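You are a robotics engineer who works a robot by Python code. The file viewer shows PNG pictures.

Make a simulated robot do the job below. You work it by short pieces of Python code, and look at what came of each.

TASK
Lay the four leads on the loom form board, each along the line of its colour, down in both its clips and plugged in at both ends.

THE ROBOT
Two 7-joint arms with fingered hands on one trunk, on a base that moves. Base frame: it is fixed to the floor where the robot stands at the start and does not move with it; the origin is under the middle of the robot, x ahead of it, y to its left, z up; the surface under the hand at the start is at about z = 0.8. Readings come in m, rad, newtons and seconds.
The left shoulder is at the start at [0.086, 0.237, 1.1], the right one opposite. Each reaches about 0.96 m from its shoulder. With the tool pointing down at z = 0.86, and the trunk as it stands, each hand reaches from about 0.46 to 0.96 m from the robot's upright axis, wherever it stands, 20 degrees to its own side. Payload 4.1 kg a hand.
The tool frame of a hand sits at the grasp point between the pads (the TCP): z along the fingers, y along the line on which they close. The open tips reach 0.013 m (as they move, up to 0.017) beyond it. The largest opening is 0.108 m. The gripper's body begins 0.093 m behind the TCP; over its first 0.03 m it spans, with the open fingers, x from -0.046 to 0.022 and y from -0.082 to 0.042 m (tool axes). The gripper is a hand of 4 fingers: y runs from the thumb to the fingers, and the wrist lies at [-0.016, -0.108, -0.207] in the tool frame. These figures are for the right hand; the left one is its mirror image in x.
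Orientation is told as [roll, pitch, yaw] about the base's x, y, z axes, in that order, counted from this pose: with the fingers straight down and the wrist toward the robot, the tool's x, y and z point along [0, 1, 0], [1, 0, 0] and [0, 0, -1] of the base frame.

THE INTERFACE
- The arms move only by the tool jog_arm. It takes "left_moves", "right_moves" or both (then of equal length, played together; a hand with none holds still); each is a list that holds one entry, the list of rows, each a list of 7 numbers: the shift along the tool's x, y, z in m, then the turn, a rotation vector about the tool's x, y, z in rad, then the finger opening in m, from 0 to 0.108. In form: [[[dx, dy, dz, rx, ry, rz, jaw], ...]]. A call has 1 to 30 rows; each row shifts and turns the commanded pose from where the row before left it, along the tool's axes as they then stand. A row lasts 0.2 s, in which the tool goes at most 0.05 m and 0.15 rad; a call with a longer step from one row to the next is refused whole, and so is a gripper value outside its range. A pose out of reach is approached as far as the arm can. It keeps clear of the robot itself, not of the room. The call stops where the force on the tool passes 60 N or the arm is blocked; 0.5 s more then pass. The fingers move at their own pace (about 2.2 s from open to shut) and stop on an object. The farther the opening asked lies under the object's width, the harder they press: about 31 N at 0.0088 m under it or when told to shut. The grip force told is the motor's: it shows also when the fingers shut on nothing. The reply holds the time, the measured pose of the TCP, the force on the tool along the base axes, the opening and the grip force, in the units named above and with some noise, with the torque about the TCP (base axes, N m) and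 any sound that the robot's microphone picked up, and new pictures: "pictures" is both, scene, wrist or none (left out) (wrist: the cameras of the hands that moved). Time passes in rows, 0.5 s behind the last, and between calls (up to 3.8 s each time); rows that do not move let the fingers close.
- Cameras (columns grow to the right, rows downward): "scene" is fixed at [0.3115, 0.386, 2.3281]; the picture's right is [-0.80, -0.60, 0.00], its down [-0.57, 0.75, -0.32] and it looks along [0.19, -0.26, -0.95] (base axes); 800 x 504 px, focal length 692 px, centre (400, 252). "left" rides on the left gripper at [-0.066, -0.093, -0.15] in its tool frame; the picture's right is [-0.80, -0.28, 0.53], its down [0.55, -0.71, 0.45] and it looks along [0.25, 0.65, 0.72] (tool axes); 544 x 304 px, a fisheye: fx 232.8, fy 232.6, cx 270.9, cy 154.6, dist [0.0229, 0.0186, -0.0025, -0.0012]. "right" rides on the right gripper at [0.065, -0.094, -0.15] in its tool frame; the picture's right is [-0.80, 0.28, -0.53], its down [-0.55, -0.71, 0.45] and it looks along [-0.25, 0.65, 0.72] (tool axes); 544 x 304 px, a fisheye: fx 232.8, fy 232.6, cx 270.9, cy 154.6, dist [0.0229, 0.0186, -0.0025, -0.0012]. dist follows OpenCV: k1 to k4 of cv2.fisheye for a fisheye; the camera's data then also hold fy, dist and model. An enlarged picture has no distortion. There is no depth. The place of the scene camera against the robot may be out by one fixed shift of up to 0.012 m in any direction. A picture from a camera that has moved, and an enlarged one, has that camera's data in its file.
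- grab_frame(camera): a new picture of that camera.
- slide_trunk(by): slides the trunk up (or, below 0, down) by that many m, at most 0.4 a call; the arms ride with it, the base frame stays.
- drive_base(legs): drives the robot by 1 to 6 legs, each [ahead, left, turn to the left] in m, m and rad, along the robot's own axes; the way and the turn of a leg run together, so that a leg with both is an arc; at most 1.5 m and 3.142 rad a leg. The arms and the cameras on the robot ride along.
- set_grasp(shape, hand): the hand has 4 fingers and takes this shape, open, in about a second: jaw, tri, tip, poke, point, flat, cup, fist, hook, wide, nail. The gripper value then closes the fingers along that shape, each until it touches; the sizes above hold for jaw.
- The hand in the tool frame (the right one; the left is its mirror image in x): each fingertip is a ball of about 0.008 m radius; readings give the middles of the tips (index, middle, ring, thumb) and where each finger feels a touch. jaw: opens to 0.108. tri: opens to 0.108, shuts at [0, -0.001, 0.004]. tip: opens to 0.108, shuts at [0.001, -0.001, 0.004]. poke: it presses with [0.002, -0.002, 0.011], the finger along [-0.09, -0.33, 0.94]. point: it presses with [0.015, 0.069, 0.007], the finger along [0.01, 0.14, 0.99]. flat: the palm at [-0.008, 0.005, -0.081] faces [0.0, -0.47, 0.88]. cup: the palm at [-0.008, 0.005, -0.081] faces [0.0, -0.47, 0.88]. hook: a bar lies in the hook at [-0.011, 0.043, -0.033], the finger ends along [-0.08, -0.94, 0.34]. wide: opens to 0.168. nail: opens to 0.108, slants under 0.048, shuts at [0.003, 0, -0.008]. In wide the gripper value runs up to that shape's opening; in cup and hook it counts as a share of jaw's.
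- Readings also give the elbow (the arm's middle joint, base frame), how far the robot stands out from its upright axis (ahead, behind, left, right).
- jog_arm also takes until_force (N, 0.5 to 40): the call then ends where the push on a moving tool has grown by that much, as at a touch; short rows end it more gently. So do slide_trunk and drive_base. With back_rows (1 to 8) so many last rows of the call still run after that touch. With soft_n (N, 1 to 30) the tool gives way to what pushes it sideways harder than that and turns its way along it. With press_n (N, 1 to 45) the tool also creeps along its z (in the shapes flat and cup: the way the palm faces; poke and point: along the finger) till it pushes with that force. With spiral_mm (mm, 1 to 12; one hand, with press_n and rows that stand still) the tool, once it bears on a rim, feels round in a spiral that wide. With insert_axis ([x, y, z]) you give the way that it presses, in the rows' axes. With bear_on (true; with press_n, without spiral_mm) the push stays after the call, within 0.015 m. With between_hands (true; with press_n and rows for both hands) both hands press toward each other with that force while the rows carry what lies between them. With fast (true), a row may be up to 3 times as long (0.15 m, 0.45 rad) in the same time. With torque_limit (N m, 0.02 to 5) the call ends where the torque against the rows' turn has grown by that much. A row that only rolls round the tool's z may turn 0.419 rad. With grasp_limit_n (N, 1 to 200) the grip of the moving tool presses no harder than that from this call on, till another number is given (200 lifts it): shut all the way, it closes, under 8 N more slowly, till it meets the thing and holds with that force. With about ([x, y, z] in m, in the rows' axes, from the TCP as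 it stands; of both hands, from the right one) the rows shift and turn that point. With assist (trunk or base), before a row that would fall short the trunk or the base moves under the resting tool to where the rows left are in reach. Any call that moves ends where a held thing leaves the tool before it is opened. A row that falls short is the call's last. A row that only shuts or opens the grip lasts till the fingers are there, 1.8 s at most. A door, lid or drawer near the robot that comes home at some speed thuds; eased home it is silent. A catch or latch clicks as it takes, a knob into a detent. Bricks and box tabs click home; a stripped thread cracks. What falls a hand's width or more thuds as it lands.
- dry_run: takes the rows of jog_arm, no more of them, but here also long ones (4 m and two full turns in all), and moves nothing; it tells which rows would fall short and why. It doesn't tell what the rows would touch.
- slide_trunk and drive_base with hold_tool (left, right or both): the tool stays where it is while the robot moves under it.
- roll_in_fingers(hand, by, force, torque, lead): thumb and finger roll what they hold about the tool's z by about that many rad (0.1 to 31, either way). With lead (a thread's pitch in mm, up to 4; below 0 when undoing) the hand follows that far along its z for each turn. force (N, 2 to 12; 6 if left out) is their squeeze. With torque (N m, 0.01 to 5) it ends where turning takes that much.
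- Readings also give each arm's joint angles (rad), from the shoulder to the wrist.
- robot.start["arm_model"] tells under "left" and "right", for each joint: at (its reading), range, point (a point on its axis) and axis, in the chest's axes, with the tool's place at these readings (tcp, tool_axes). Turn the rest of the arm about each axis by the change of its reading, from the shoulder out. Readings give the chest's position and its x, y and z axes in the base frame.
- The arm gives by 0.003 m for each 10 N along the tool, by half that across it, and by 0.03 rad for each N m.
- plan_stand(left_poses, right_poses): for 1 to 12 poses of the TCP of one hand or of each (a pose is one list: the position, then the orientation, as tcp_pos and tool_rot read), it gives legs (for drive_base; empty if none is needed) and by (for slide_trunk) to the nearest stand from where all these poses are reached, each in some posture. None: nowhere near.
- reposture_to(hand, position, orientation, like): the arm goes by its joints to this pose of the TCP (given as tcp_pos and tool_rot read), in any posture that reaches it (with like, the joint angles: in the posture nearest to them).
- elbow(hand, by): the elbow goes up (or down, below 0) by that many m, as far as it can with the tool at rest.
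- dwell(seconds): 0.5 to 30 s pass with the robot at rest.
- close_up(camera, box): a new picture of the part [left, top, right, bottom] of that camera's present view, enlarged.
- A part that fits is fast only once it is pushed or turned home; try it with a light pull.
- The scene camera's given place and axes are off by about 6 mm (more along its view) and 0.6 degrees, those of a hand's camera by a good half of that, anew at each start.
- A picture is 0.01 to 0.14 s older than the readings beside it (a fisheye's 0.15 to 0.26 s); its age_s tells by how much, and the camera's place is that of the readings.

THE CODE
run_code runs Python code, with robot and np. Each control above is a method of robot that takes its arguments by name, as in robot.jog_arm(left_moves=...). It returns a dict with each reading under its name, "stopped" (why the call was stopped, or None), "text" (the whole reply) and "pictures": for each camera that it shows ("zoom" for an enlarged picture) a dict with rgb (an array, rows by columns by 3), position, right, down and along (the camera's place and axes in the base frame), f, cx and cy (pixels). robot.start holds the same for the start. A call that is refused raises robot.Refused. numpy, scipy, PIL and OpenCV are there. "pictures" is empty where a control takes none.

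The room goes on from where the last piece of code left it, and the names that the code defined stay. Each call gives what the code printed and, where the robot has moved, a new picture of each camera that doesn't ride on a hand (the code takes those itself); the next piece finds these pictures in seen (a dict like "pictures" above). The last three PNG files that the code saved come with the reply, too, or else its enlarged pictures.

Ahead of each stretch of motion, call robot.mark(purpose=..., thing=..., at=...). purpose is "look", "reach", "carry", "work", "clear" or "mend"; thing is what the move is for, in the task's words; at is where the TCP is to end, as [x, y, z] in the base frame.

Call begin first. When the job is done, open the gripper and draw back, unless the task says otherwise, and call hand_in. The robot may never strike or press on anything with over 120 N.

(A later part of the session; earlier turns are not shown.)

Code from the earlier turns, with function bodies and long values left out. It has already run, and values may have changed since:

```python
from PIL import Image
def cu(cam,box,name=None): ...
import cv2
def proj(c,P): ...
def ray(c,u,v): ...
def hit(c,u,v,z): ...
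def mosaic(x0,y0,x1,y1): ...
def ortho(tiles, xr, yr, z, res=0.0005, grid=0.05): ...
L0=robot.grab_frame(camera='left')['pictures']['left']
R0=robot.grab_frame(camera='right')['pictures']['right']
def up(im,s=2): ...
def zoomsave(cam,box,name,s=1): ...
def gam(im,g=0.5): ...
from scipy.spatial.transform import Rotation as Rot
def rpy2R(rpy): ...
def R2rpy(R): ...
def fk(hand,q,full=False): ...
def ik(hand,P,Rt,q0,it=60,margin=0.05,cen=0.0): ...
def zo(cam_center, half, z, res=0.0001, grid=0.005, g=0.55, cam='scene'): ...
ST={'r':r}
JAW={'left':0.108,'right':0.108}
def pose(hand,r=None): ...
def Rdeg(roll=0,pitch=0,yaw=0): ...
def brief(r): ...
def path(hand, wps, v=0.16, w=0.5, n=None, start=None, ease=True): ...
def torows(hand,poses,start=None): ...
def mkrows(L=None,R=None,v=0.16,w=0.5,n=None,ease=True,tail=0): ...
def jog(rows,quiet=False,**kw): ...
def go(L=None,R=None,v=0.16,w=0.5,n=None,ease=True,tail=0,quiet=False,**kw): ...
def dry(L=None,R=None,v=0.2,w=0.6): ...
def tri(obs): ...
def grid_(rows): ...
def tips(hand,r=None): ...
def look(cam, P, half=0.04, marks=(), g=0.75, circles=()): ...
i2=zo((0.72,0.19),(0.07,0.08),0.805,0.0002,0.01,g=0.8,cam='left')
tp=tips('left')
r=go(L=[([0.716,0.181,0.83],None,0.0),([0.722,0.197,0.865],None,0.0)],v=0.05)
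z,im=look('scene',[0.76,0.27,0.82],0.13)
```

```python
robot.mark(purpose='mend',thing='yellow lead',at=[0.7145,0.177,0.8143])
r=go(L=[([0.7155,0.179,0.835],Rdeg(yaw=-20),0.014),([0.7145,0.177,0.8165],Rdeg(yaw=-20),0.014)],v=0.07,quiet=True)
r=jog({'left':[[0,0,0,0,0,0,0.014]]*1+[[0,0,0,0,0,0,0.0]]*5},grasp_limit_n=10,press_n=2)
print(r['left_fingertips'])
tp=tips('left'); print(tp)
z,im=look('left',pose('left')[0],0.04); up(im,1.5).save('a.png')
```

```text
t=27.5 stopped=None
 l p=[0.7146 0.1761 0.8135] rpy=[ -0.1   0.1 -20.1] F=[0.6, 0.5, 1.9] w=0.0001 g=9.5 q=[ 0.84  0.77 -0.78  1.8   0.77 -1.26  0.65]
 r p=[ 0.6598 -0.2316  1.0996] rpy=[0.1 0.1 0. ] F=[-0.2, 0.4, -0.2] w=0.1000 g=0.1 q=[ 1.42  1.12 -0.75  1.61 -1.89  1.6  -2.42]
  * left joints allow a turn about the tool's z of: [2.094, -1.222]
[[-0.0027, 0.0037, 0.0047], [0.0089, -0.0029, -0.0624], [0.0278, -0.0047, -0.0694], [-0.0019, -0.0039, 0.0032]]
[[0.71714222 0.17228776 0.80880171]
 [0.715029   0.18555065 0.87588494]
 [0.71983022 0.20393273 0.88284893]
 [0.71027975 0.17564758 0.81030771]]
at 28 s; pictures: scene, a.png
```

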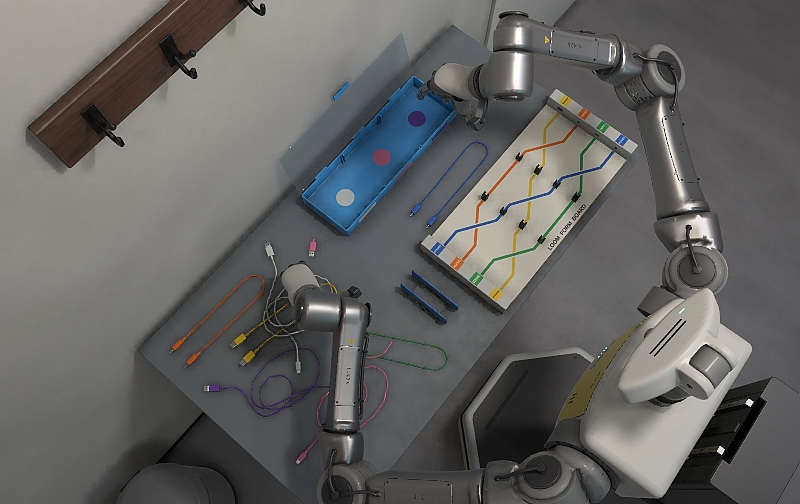

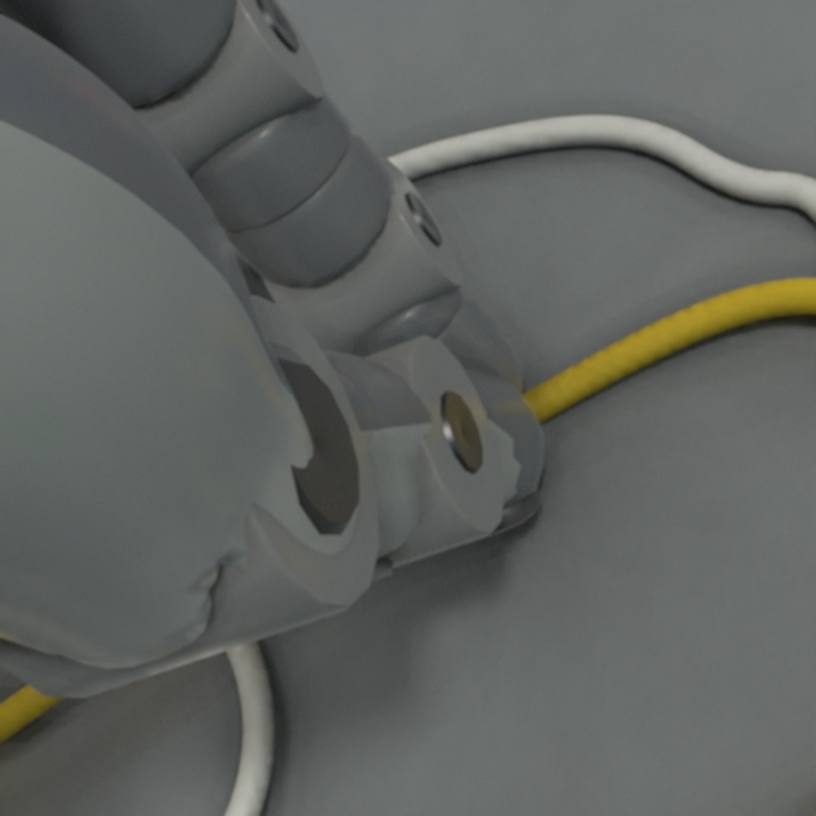

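```python
print(ST['r']['text'])
robot.mark(purpose='carry',thing='yellow lead',at=[0.735,0.25,0.93])
r=go(L=[([0.7150,0.1775,0.828],None,0.0)],v=0.02)
print(r['left_fingertips'])
z,im=look('left',pose('left')[0],0.05); up(im,1.5).save('a.png')
```

```text
clock: 27.5
left_tcp_pos: [0.7146, 0.1761, 0.8135]
left_tool_rot: [-0.002, 0.001, -0.35]
left_wrist_force: [0.6, 0.5, 1.9]
left_mean force: [0.17, 0.1, 0.52]
left_torque: [-0.01, -0.03, 0.03]
left_gripper_width: 0.0001
left_grasp_force: 9.5
left_shape: tip
left_fingertips: [[-0.0027, 0.0037, 0.0047], [0.0089, -0.0029, -0.0624], [0.0278, -0.0047, -0.0694], [-0.0019, -0.0039, 0.0032]]
left_joint angles: [0.843, 0.768, -0.777, 1.803, 0.771, -1.265, 0.653]
left_elbow: [0.3656, 0.4441, 0.9416]
right_tcp_pos: [0.6598, -0.2316, 1.0996]
right_tool_rot: [0.001, 0.002, 0.0]
right_wrist_force: [-0.2, 0.4, -0.2]
right_mean force: [0.05, -0.02, -0.1]
right_torque: [-0.02, 0.05, 0.0]
right_gripper_width: 0.1
right_grasp_force: 0.1
right_shape: nail
right_fingertips: [[0.0, 0.061, 0.0029], [-0.0105, -0.0045, -0.0509], [-0.0264, -0.0082, -0.0598], [-0.0071, -0.0606, 0.002]]
right_joint angles: [1.419, 1.122, -0.749, 1.611, -1.887, 1.604, -2.416]
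right_elbow: [0.3705, -0.4937, 1.1715]
left joints allow a turn about the tool's z of: [2.094, -1.222]
trunk travel left (down, up): [-0.602, 0.338]
robot x, y, heading: [-0.001, 0.0026, -0.0]
stands out: [0.766, 0.289, 0.528, 0.575]
chest position: [0.0042, -0.0006, 1.0946]
chest axes: [[1.0, 0.0, -0.0044], [0.0, 1.0, 0.0003], [0.0044, -0.0003, 1.0]]
t=29.4 stopped=None
 l p=[0.7163 0.1781 0.8257] rpy=[ -0.1   0.1 -20.1] F=[-0.2, -0.1, 0.9] w=0.0001 g=10.6 q=[ 0.86  0.78 -0.77  1.81  0.79 -1.29  0.65]
 r p=[ 0.6599 -0.2316  1.0996] rpy=[0.1 0.1 0. ] F=[0.8, 0.9, 0.9] w=0.1000 g=0.0 q=[ 1.42  1.12 -0.75  1.61 -1.89  1.6  -2.42]
  * left joints allow a turn about the tool's z of: [2.269, -1.222]
[[-0.0027, 0.0037, 0.0047], [0.0098, -0.0018, -0.0646], [0.0264, -0.0051, -0.0714], [-0.0019, -0.0039, 0.0032]]
at 30 s; pictures: scene, a.png
```

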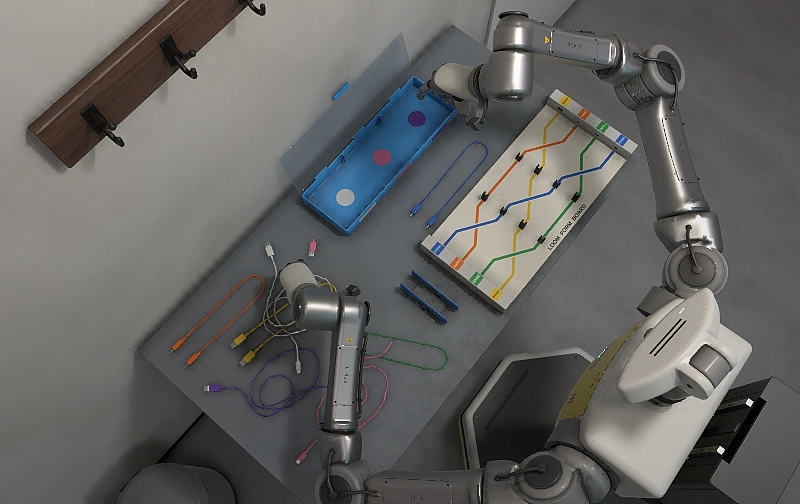

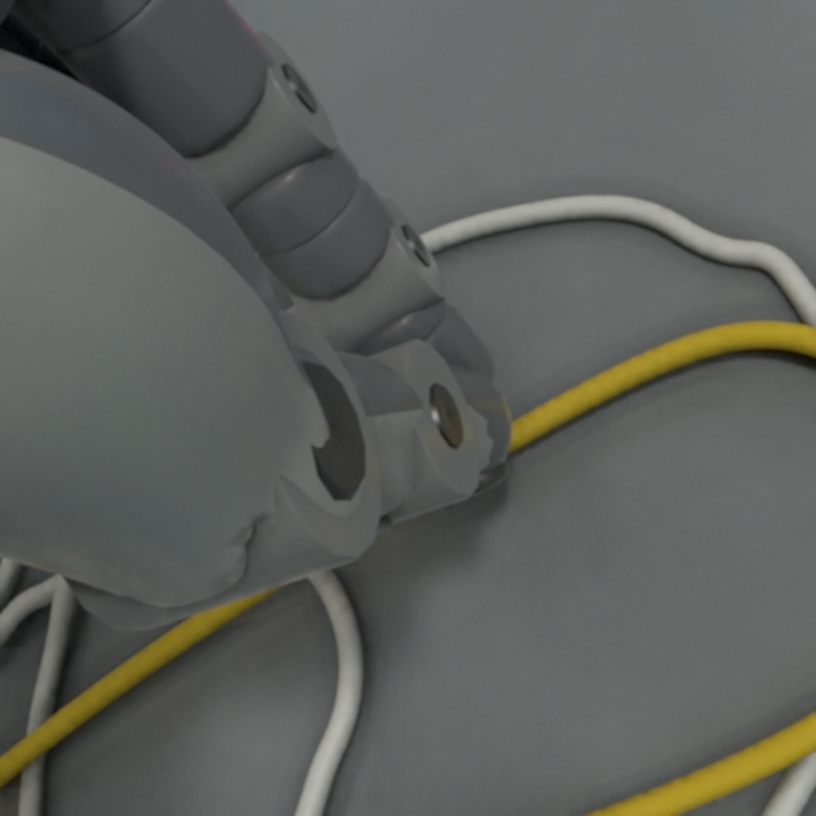

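```python
i2=zo((0.72,0.19),(0.07,0.08),0.805,0.0002,0.01,g=0.8,cam='left'); Image.fromarray(i2).save('a.png')
z,im=look('right',[0.71,0.175,0.815],0.06); up(im,1.5).save('b.png'); print(z['f'])
```

```text
812.1
at 33 s; pictures: a.png, b.png
```

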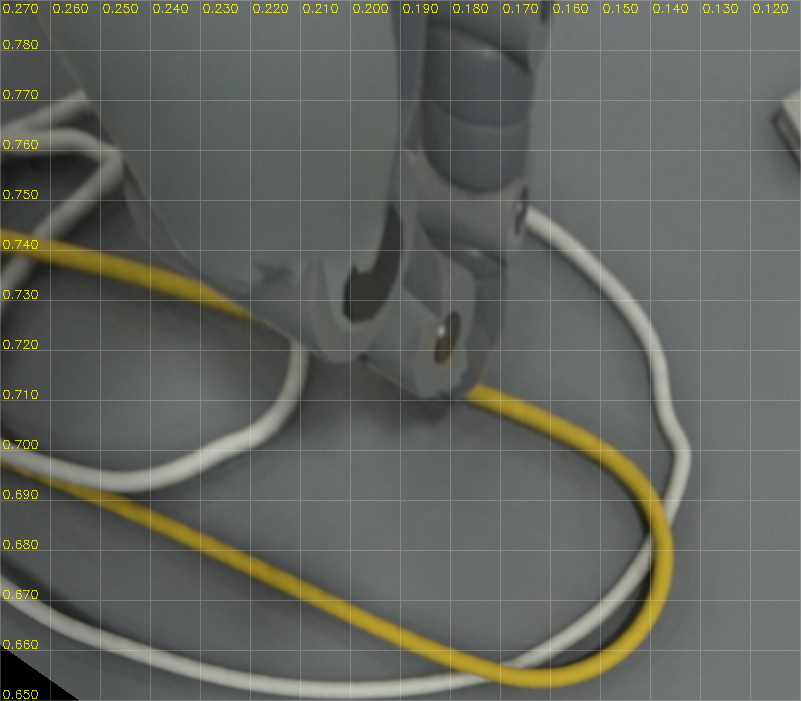

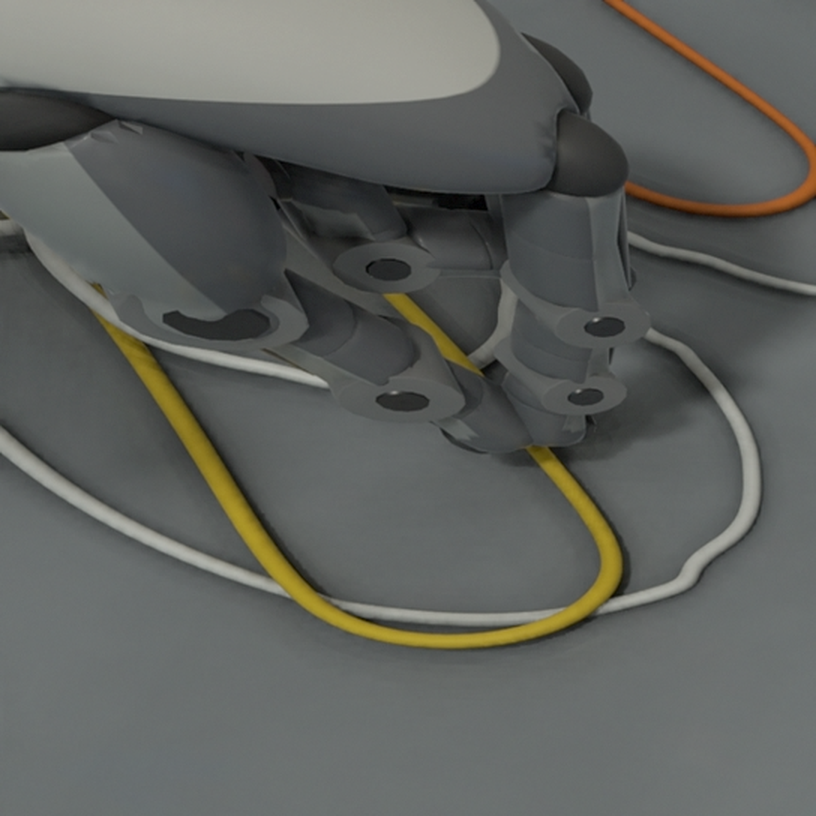

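```python
robot.mark(purpose='mend',thing='yellow lead',at=[0.722,0.2025,0.813])
Rg=Rdeg(pitch=0,yaw=-12)@Rot.from_rotvec([np.radians(-3),0,0]).as_matrix()
print((Rg@np.array([0,0.011,0.005]))[2],(Rg@np.array([0,-0.011,0.003]))[2])
r=go(L=[([0.7205,0.197,0.827],Rg,0.014),([0.722,0.2025,0.8175],Rg,0.014)],v=0.035,tail=1)
print(r['left_fingertips'])
z,im=look('right',[0.72,0.2,0.81],0.04); up(im,1.5).save('b.png')
z,im=look('left',pose('left')[0],0.04); up(im,1.5).save('a.png')
```

```text
-0.004417452155100487 -0.003571584122936103
t=34.5 stopped=None
 l p=[0.7195 0.202  0.8184] rpy=[ -0.1  -2.7 -11.9] F=[-0.5, -1.1, 0.3] w=0.0130 g=0.1 q=[ 0.8   0.78 -0.75  1.83  0.66 -1.29  0.78]
 r p=[ 0.6598 -0.2315  1.0997] rpy=[0.1 0.1 0. ] F=[0.0, 0.0, -0.2] w=0.1000 g=0.0 q=[ 1.42  1.12 -0.75  1.61 -1.89  1.6  -2.42]
  * left joints allow a turn about the tool's z of: [2.443, -1.222]
[[-0.0009, 0.0146, 0.0036], [0.0084, -0.0036, -0.0506], [0.0268, -0.0079, -0.0602], [-0.0001, -0.0153, 0.003]]
at 36 s; pictures: scene, b.png, a.png
```

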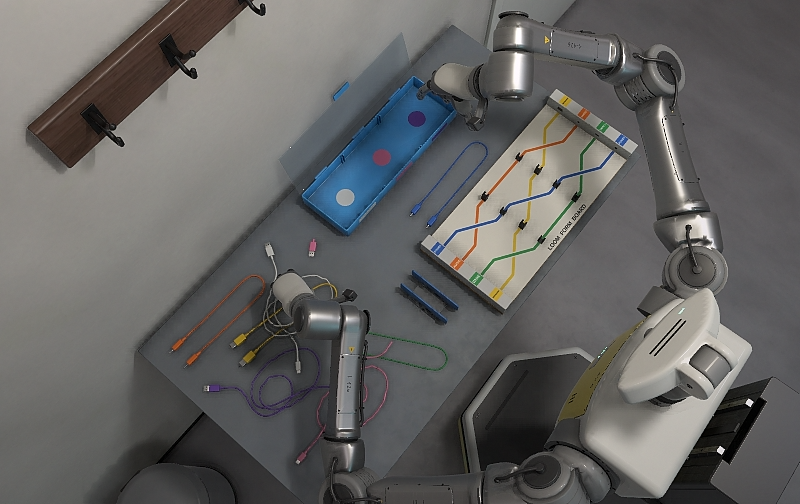

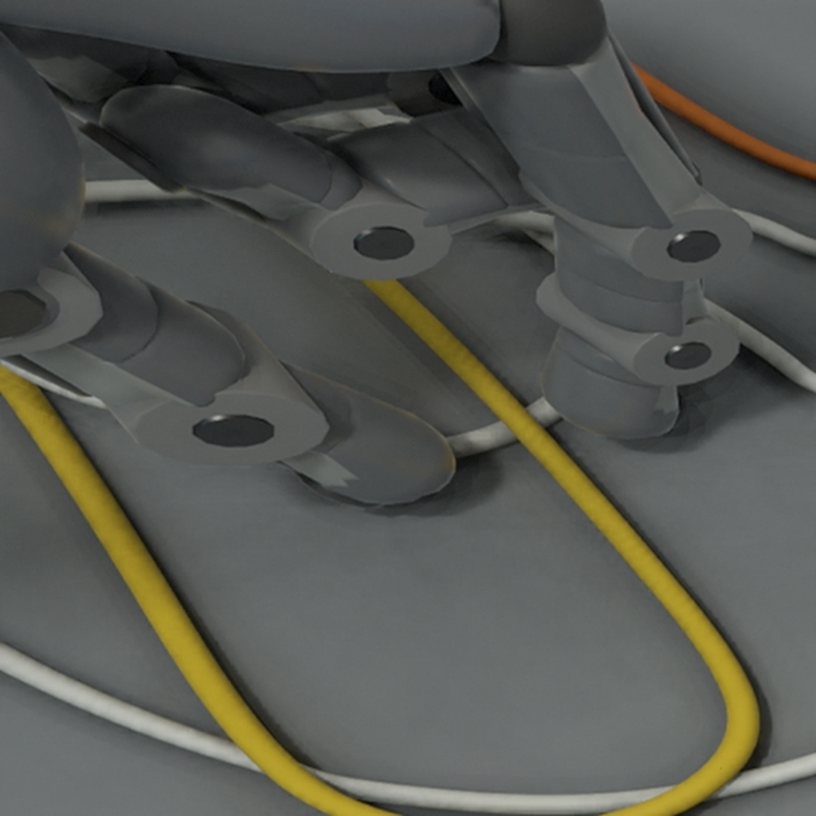

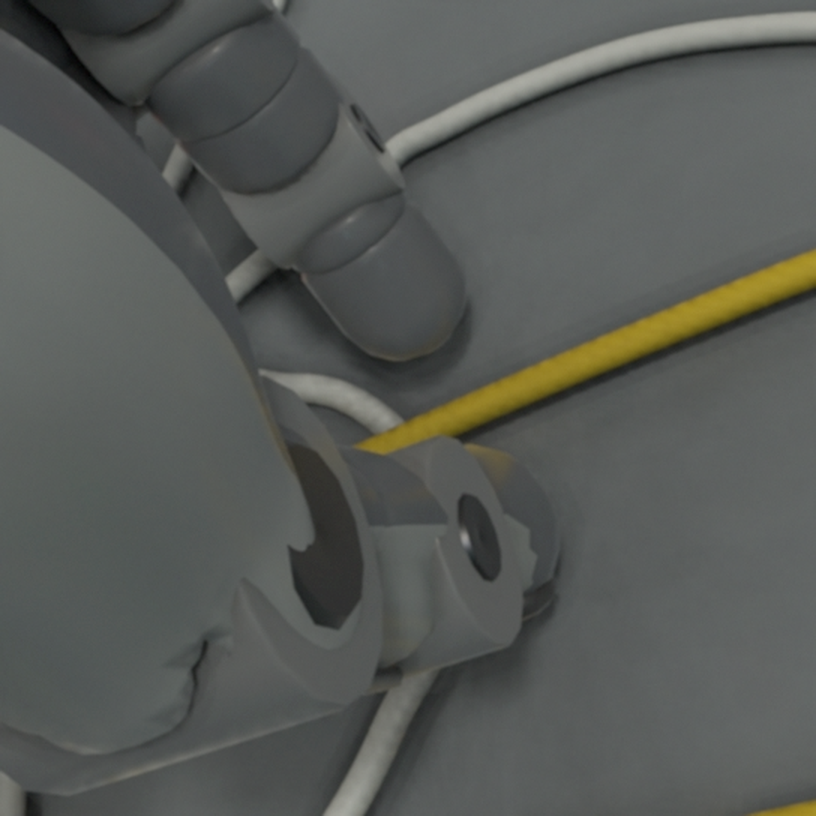

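```python
g=robot.grab_frame(camera='left'); print(g.keys()); 
p,R=pose('left')
d=R.T@np.array([0.0012,0,-0.004])
r=jog({'left':[[*d,0,0,0,0.014]]+[[0,0,0,0,0,0,0.014]]*3},press_n=4,grasp_limit_n=7)
print(r['left_fingertips'])
z,im=look('right',[0.72,0.2,0.81],0.04); up(im,1.5).save('a.png')
r=jog({'left':[[0,0,0,0,0,0,0.0]]*6},press_n=4,grasp_limit_n=7)
print(r['left_fingertips'],r.get('left_mean force'))
z,im=look('right',[0.72,0.2,0.81],0.04); up(im,1.5).save('b.png')
z,im=look('left',pose('left')[0],0.04); up(im,1.5).save('c.png')
```

```text
dict_keys(['stopped', 'text', 'taken', 'pictures'])
t=38.8 stopped=None
 l p=[0.7224 0.2011 0.8125] rpy=[ -0.2  -2.7 -11.9] F=[-0.7, 0.0, 3.5] w=0.0134 g=0.0 q=[ 0.8   0.78 -0.75  1.81  0.66 -1.28  0.77]
 r p=[ 0.6596 -0.2317  1.0996] rpy=[0.1 0.1 0. ] F=[-1.2, 0.7, -0.6] w=0.1000 g=0.0 q=[ 1.42  1.12 -0.75  1.61 -1.89  1.6  -2.42]
  * left_touch: [-, -, -, [-0.0036, -0.0187, 0.0137]]
  * left joints allow a turn about the tool's z of: [2.443, -1.222]
[[-0.0009, 0.0146, 0.0036], [0.0084, -0.0036, -0.0506], [0.0268, -0.0079, -0.0602], [0.0003, -0.0163, 0.0036]]
t=41.8 stopped=None
 l p=[0.7222 0.2015 0.812 ] rpy=[ -0.1  -2.8 -11.9] F=[0.5, 0.8, 4.2] w=0.0001 g=6.9 q=[ 0.8   0.78 -0.75  1.82  0.65 -1.27  0.77]
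 r p=[ 0.6596 -0.2316  1.0998] rpy=[0.1 0.1 0. ] F=[0.1, -0.3, -1.3] w=0.1000 g=0.1 q=[ 1.42  1.12 -0.75  1.61 -1.89  1.6  -2.42]
  * left joints allow a turn about the tool's z of: [2.443, -1.222]
[[-0.0019, 0.0045, 0.004], [0.0092, -0.0043, -0.061], [0.0277, -0.006, -0.0683], [-0.0025, -0.0055, 0.0034]] [-0.69, 0.54, 3.62]
at 43 s; pictures: scene, a.png, b.png, c.png
```

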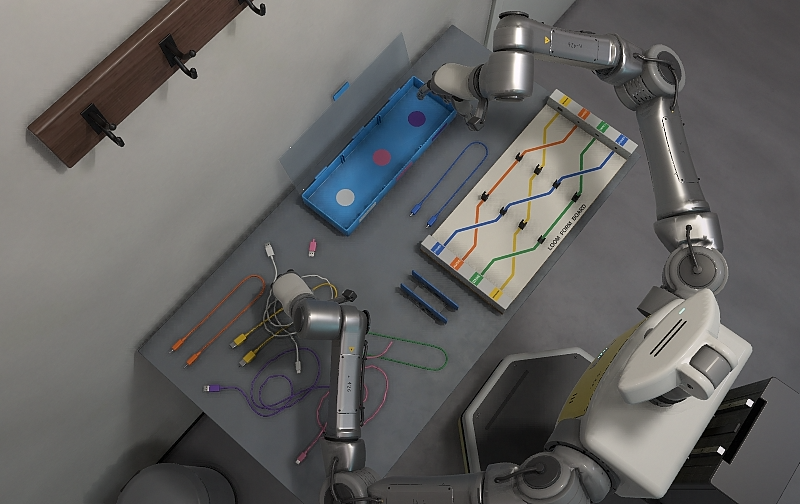

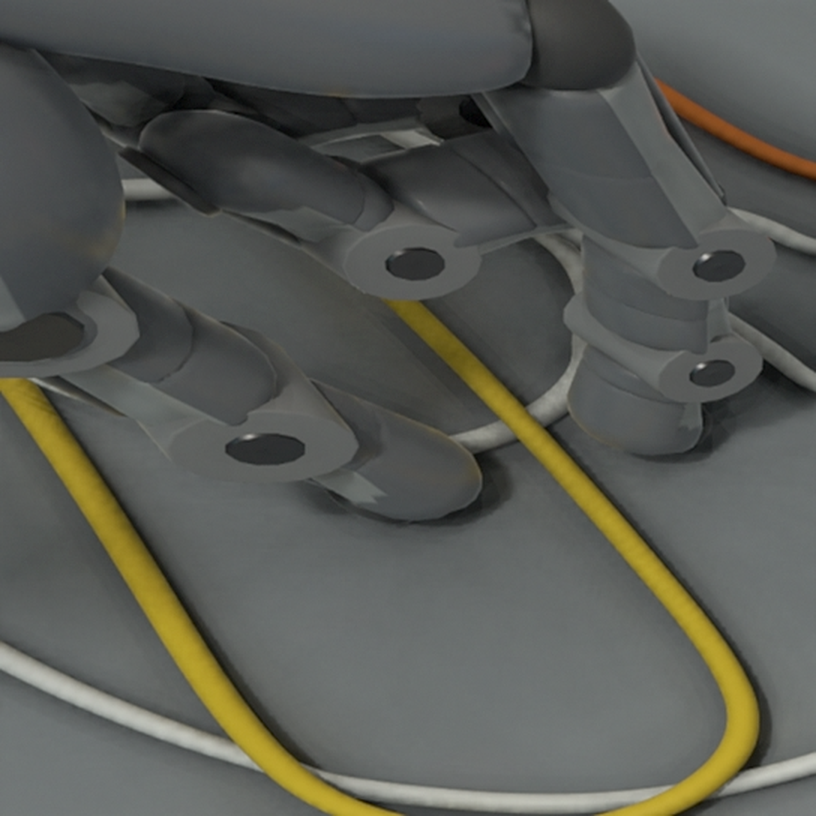

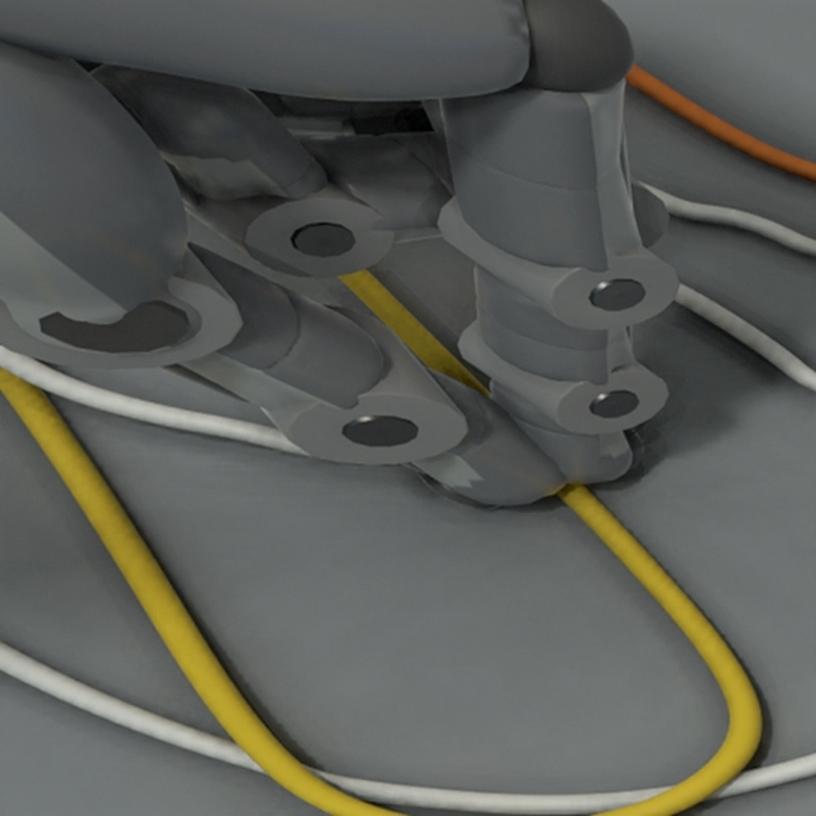

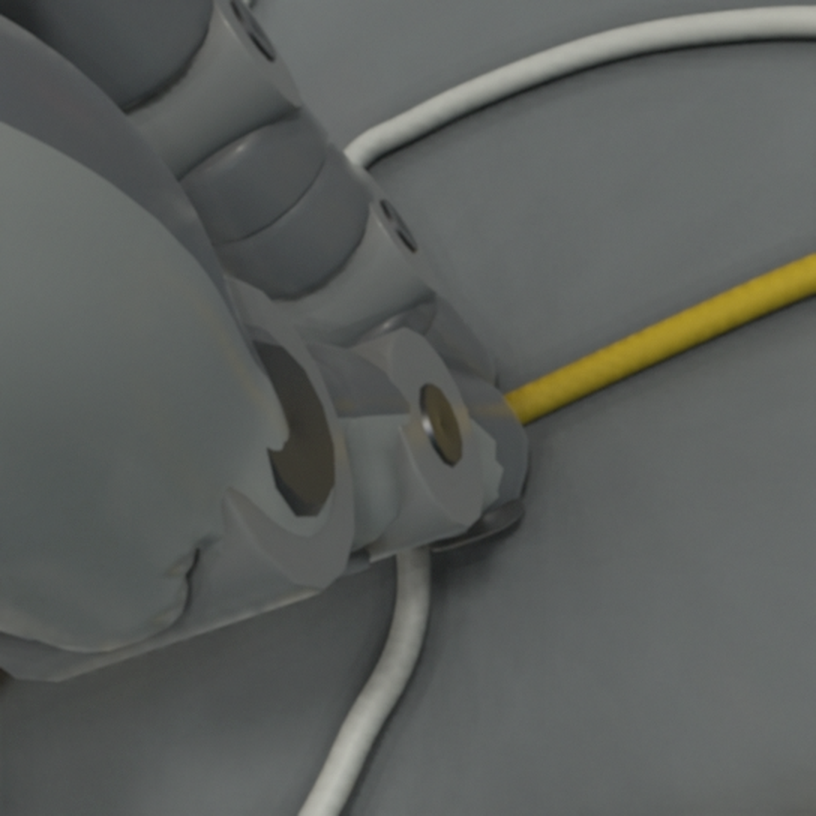

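```python
print(ST['r']['text'])
robot.mark(purpose='carry',thing='yellow lead',at=[0.735,0.25,0.93])
r=go(L=[([0.7225,0.2025,0.828],None,0.0)],v=0.015)
print(r['left_fingertips'])
z,im=look('right',[0.72,0.2,0.815],0.06); up(im,1.5).save('b.png')
z,im=look('left',pose('left')[0],0.05); up(im,1.5).save('c.png')
```

```text
clock: 41.8
left_tcp_pos: [0.7222, 0.2015, 0.812]
left_tool_rot: [-0.001, -0.049, -0.208]
left_wrist_force: [0.5, 0.8, 4.2]
left_mean force: [-0.69, 0.54, 3.62]
left_torque: [0.0, 0.01, 0.0]
left_gripper_width: 0.0001
left_grasp_force: 6.9
left_shape: tip
left_fingertips: [[-0.0019, 0.0045, 0.004], [0.0092, -0.0043, -0.061], [0.0277, -0.006, -0.0683], [-0.0025, -0.0055, 0.0034]]
left_joint angles: [0.798, 0.778, -0.75, 1.815, 0.653, -1.274, 0.773]
left_elbow: [0.3512, 0.4557, 0.9318]
right_tcp_pos: [0.6596, -0.2316, 1.0998]
right_tool_rot: [0.001, 0.002, 0.0]
right_wrist_force: [0.1, -0.3, -1.3]
right_mean force: [0.27, 0.05, 0.22]
right_torque: [0.03, -0.01, -0.02]
right_gripper_width: 0.1
right_grasp_force: 0.1
right_shape: nail
right_fingertips: [[0.0, 0.061, 0.0029], [-0.0105, -0.0045, -0.0509], [-0.0264, -0.0082, -0.0598], [-0.0071, -0.0606, 0.002]]
right_joint angles: [1.419, 1.122, -0.749, 1.611, -1.887, 1.602, -2.417]
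right_elbow: [0.3698, -0.4926, 1.1735]
left joints allow a turn about the tool's z of: [2.443, -1.222]
trunk travel left (down, up): [-0.602, 0.338]
robot x, y, heading: [-0.001, 0.0026, -0.0]
stands out: [0.766, 0.289, 0.536, 0.575]
chest position: [0.0048, -0.0012, 1.0944]
chest axes: [[1.0, 0.0, -0.0041], [0.0, 1.0, 0.0002], [0.0041, -0.0002, 1.0]]
t=45.0 stopped=None
 l p=[0.7221 0.2028 0.8278] rpy=[ -0.1  -2.7 -11.9] F=[-0.3, -0.1, -0.3] w=0.0001 g=6.6 q=[ 0.81  0.79 -0.74  1.83  0.68 -1.3   0.77]
 r p=[ 0.6598 -0.2315  1.0997] rpy=[0.1 0.1 0. ] F=[0.0, -0.5, -0.2] w=0.1000 g=0.2 q=[ 1.42  1.12 -0.75  1.61 -1.89  1.6  -2.42]
  * left joints allow a turn about the tool's z of: [2.443, -2.269]
[[-0.0029, 0.0047, 0.004], [0.0094, -0.0032, -0.062], [0.0275, -0.0051, -0.0688], [-0.0025, -0.0055, 0.0034]]
at 46 s; pictures: scene, b.png, c.png
```

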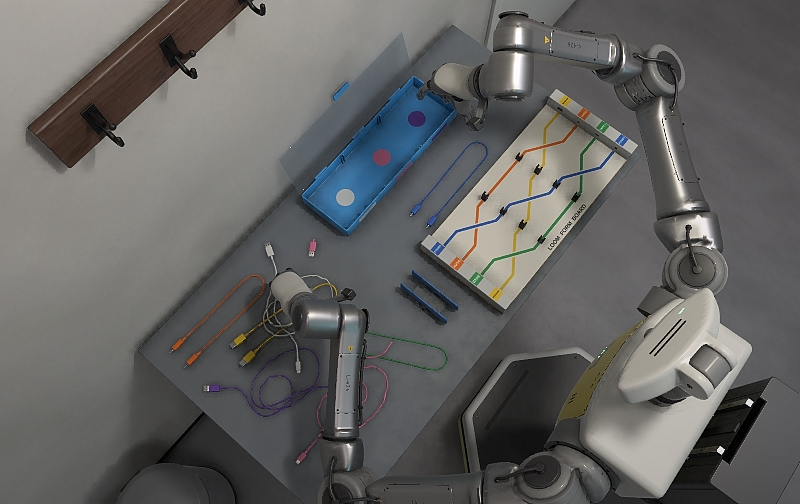

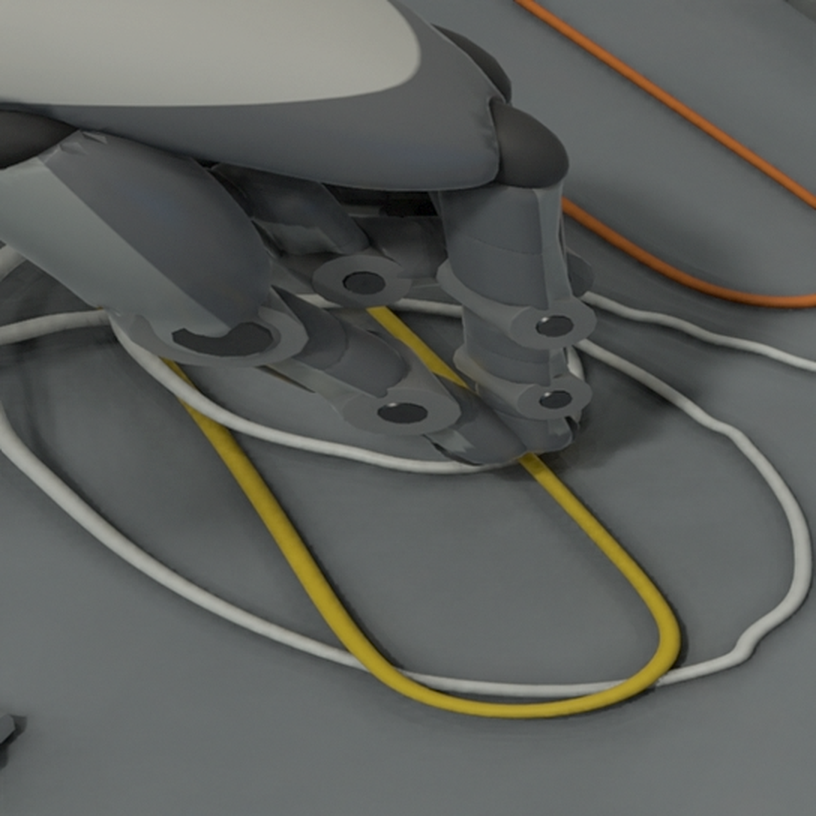

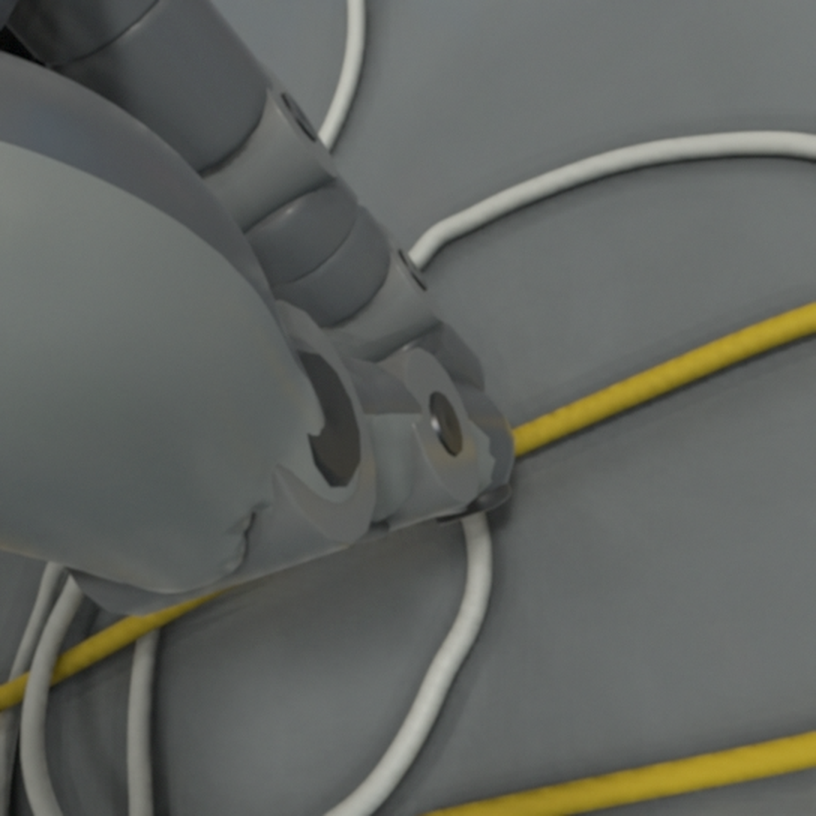

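```python
CAMT={'left':(np.array(L0['position']),np.array([L0['right'],L0['down'],L0['along']]).T),'right':(np.array(R0['position']),np.array([R0['right'],R0['down'],R0['along']]).T)}
robot.mark(purpose='reach',thing='yellow lead plug',at=[0.768,0.357,0.804])
r=go(L=[([0.732,0.24,0.862],None,0.02),([0.766,0.355,0.862],Rdeg(yaw=-11.5),0.09)],v=0.15,quiet=True,grasp_limit_n=200)
r=robot.set_grasp(shape='nail',hand='left'); ST['r']=r; JAW['left']=0.1; brief(r)
i2=zo((0.75,0.355),(0.05,0.05),0.807,0.00012,0.01,g=0.8,cam='left'); Image.fromarray(i2).save('a.png')
i2=zo((0.75,0.355),(0.05,0.05),0.807,0.00012,0.01,g=0.8,cam='right'); Image.fromarray(i2).save('b.png')
```

```text
t=49.2 stopped=None
 l p=[0.7641 0.3565 0.8609] rpy=[  0.1  -0.5 -11.6] F=[0.5, 0.7, 0.5] w=0.1037 g=0.1 q=[ 0.85  0.96 -0.62  1.58  0.97 -1.2   0.43]
 r p=[ 0.6598 -0.231   1.0997] rpy=[0.1 0.1 0. ] F=[0.3, -0.5, 0.0] w=0.1000 g=0.1 q=[ 1.42  1.12 -0.75  1.61 -1.89  1.6  -2.42]
at 50 s; pictures: scene, a.png, b.png
```

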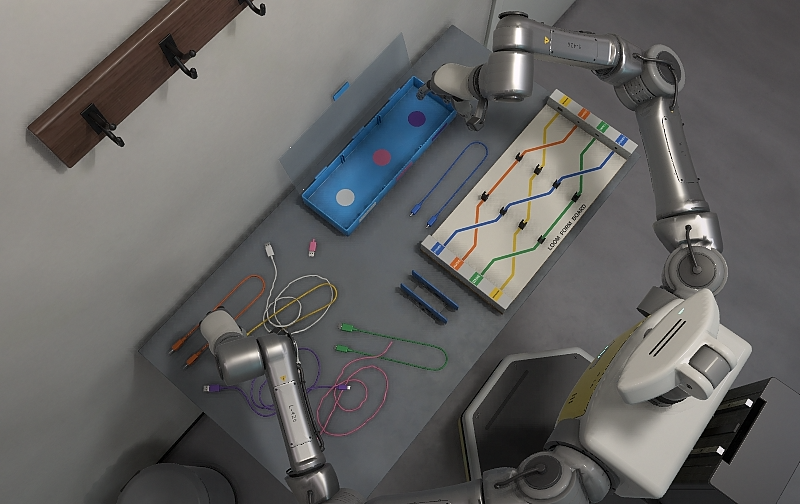

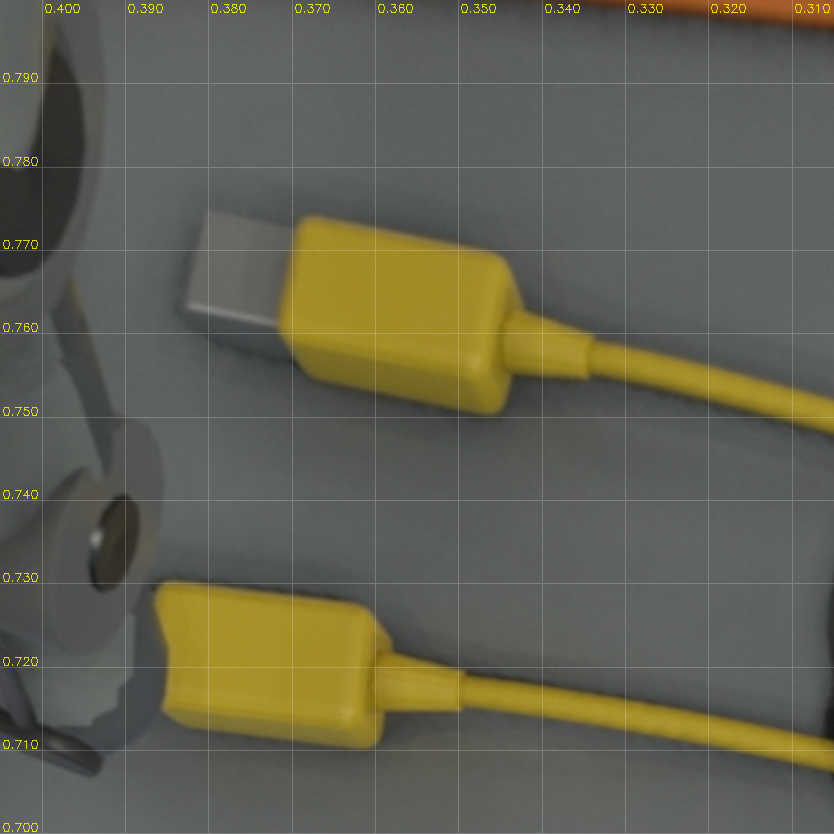

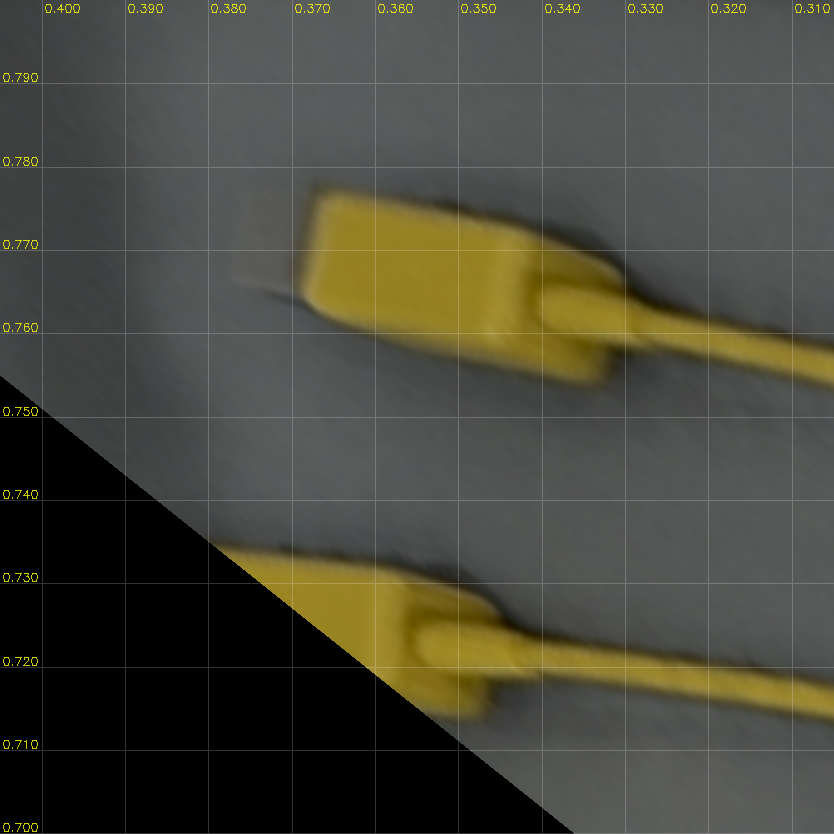

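```python
Rg=Rdeg(yaw=-12)
r=go(L=[([0.7637,0.356,0.83],Rg,0.023)],v=0.04,tail=5)
print(r['left_fingertips']); tp=tips('left'); print(tp[[0,3]],tp[[0,3]].mean(0))
z,im=look('right',[0.762,0.356,0.815],0.045); up(im,1.5).save('b.png')
z,im=look('left',pose('left')[0]+[0,0,-0.01],0.045,circles=[tp[0],tp[3]]); up(im,1.5).save('a.png')
```

```text
t=54.4 stopped=None
 l p=[0.7651 0.3567 0.8306] rpy=[ -0.1   0.5 -11.6] F=[1.0, 1.0, 0.2] w=0.0236 g=0.1 q=[ 0.83  0.93 -0.64  1.55  0.95 -1.17  0.42]
 r p=[ 0.6598 -0.2311  1.0997] rpy=[0.1 0.1 0. ] F=[0.2, 0.0, 0.4] w=0.1000 g=0.1 q=[ 1.42  1.12 -0.75  1.61 -1.89  1.6  -2.42]
  * left joints allow a turn about the tool's z of: [1.222, -2.269]
[[-0.0024, 0.0194, -0.008], [0.009, -0.0046, -0.0519], [0.0271, -0.0085, -0.0609], [-0.0003, -0.0197, -0.009]]
[[0.78368312 0.35044096 0.83844933]
 [0.74581881 0.36038084 0.83975789]] [0.76475097 0.3554109  0.83910361]
at 55 s; pictures: scene, b.png, a.png
```

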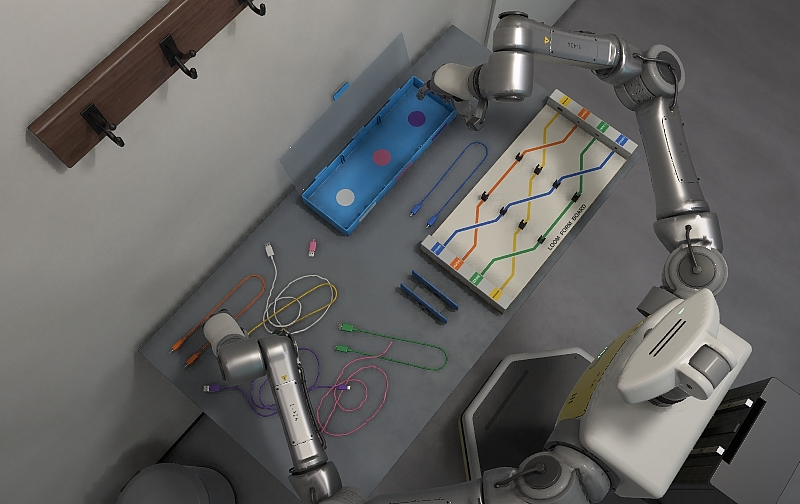

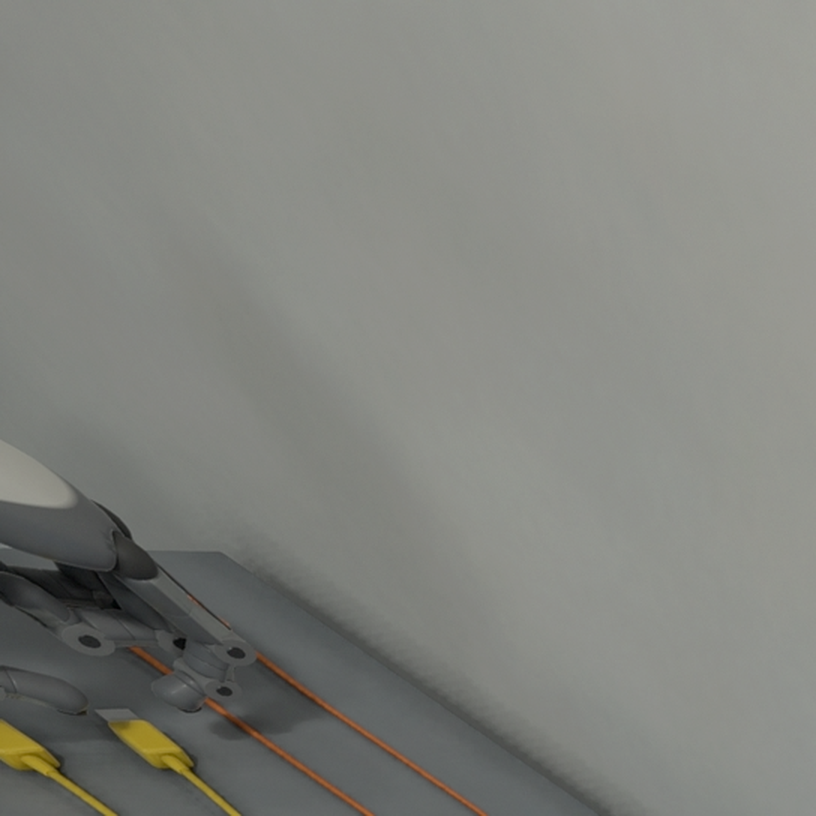

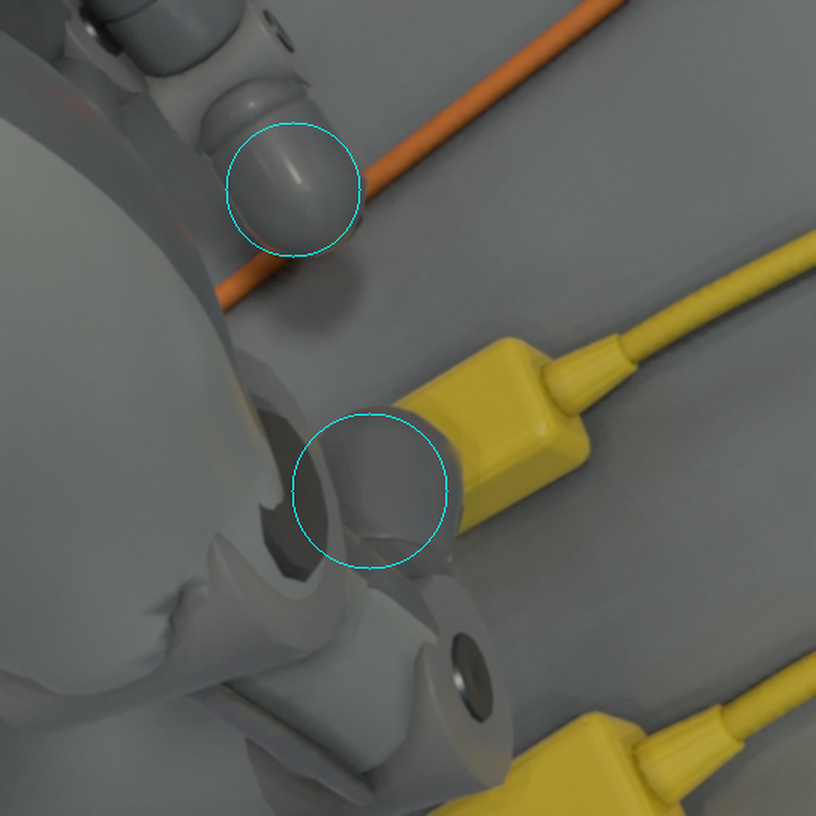

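```python
base=robot.grab_frame(camera='right')['pictures']['right']
uv=proj(base,np.array([0.755,0.36,0.835])); print(uv)
u,v=int(uv[0]),int(uv[1])
for k,bx in enumerate([[u-18,v-22,u+22,v+22],[u-10,v-14,u+14,v+14]]):
    bx=[max(0,bx[0]),max(0,bx[1]),bx[2],bx[3]]
    z=robot.close_up(camera='right',box=bx)['pictures']['zoom']; print(bx,z['f'],z['cx'],z['cy']); up(gam(z['rgb'],0.7),1.5).save('ab'[k]+'.png')
up(base['rgb'],2).save('c.png')
```

```text
[11.30750718 49.93409245]
[0, 27, 33, 71] 344.5 738.6 738.6
[1, 35, 25, 63] 364.2 780.8 780.8
at 58 s; pictures: a.png, b.png, c.png
```

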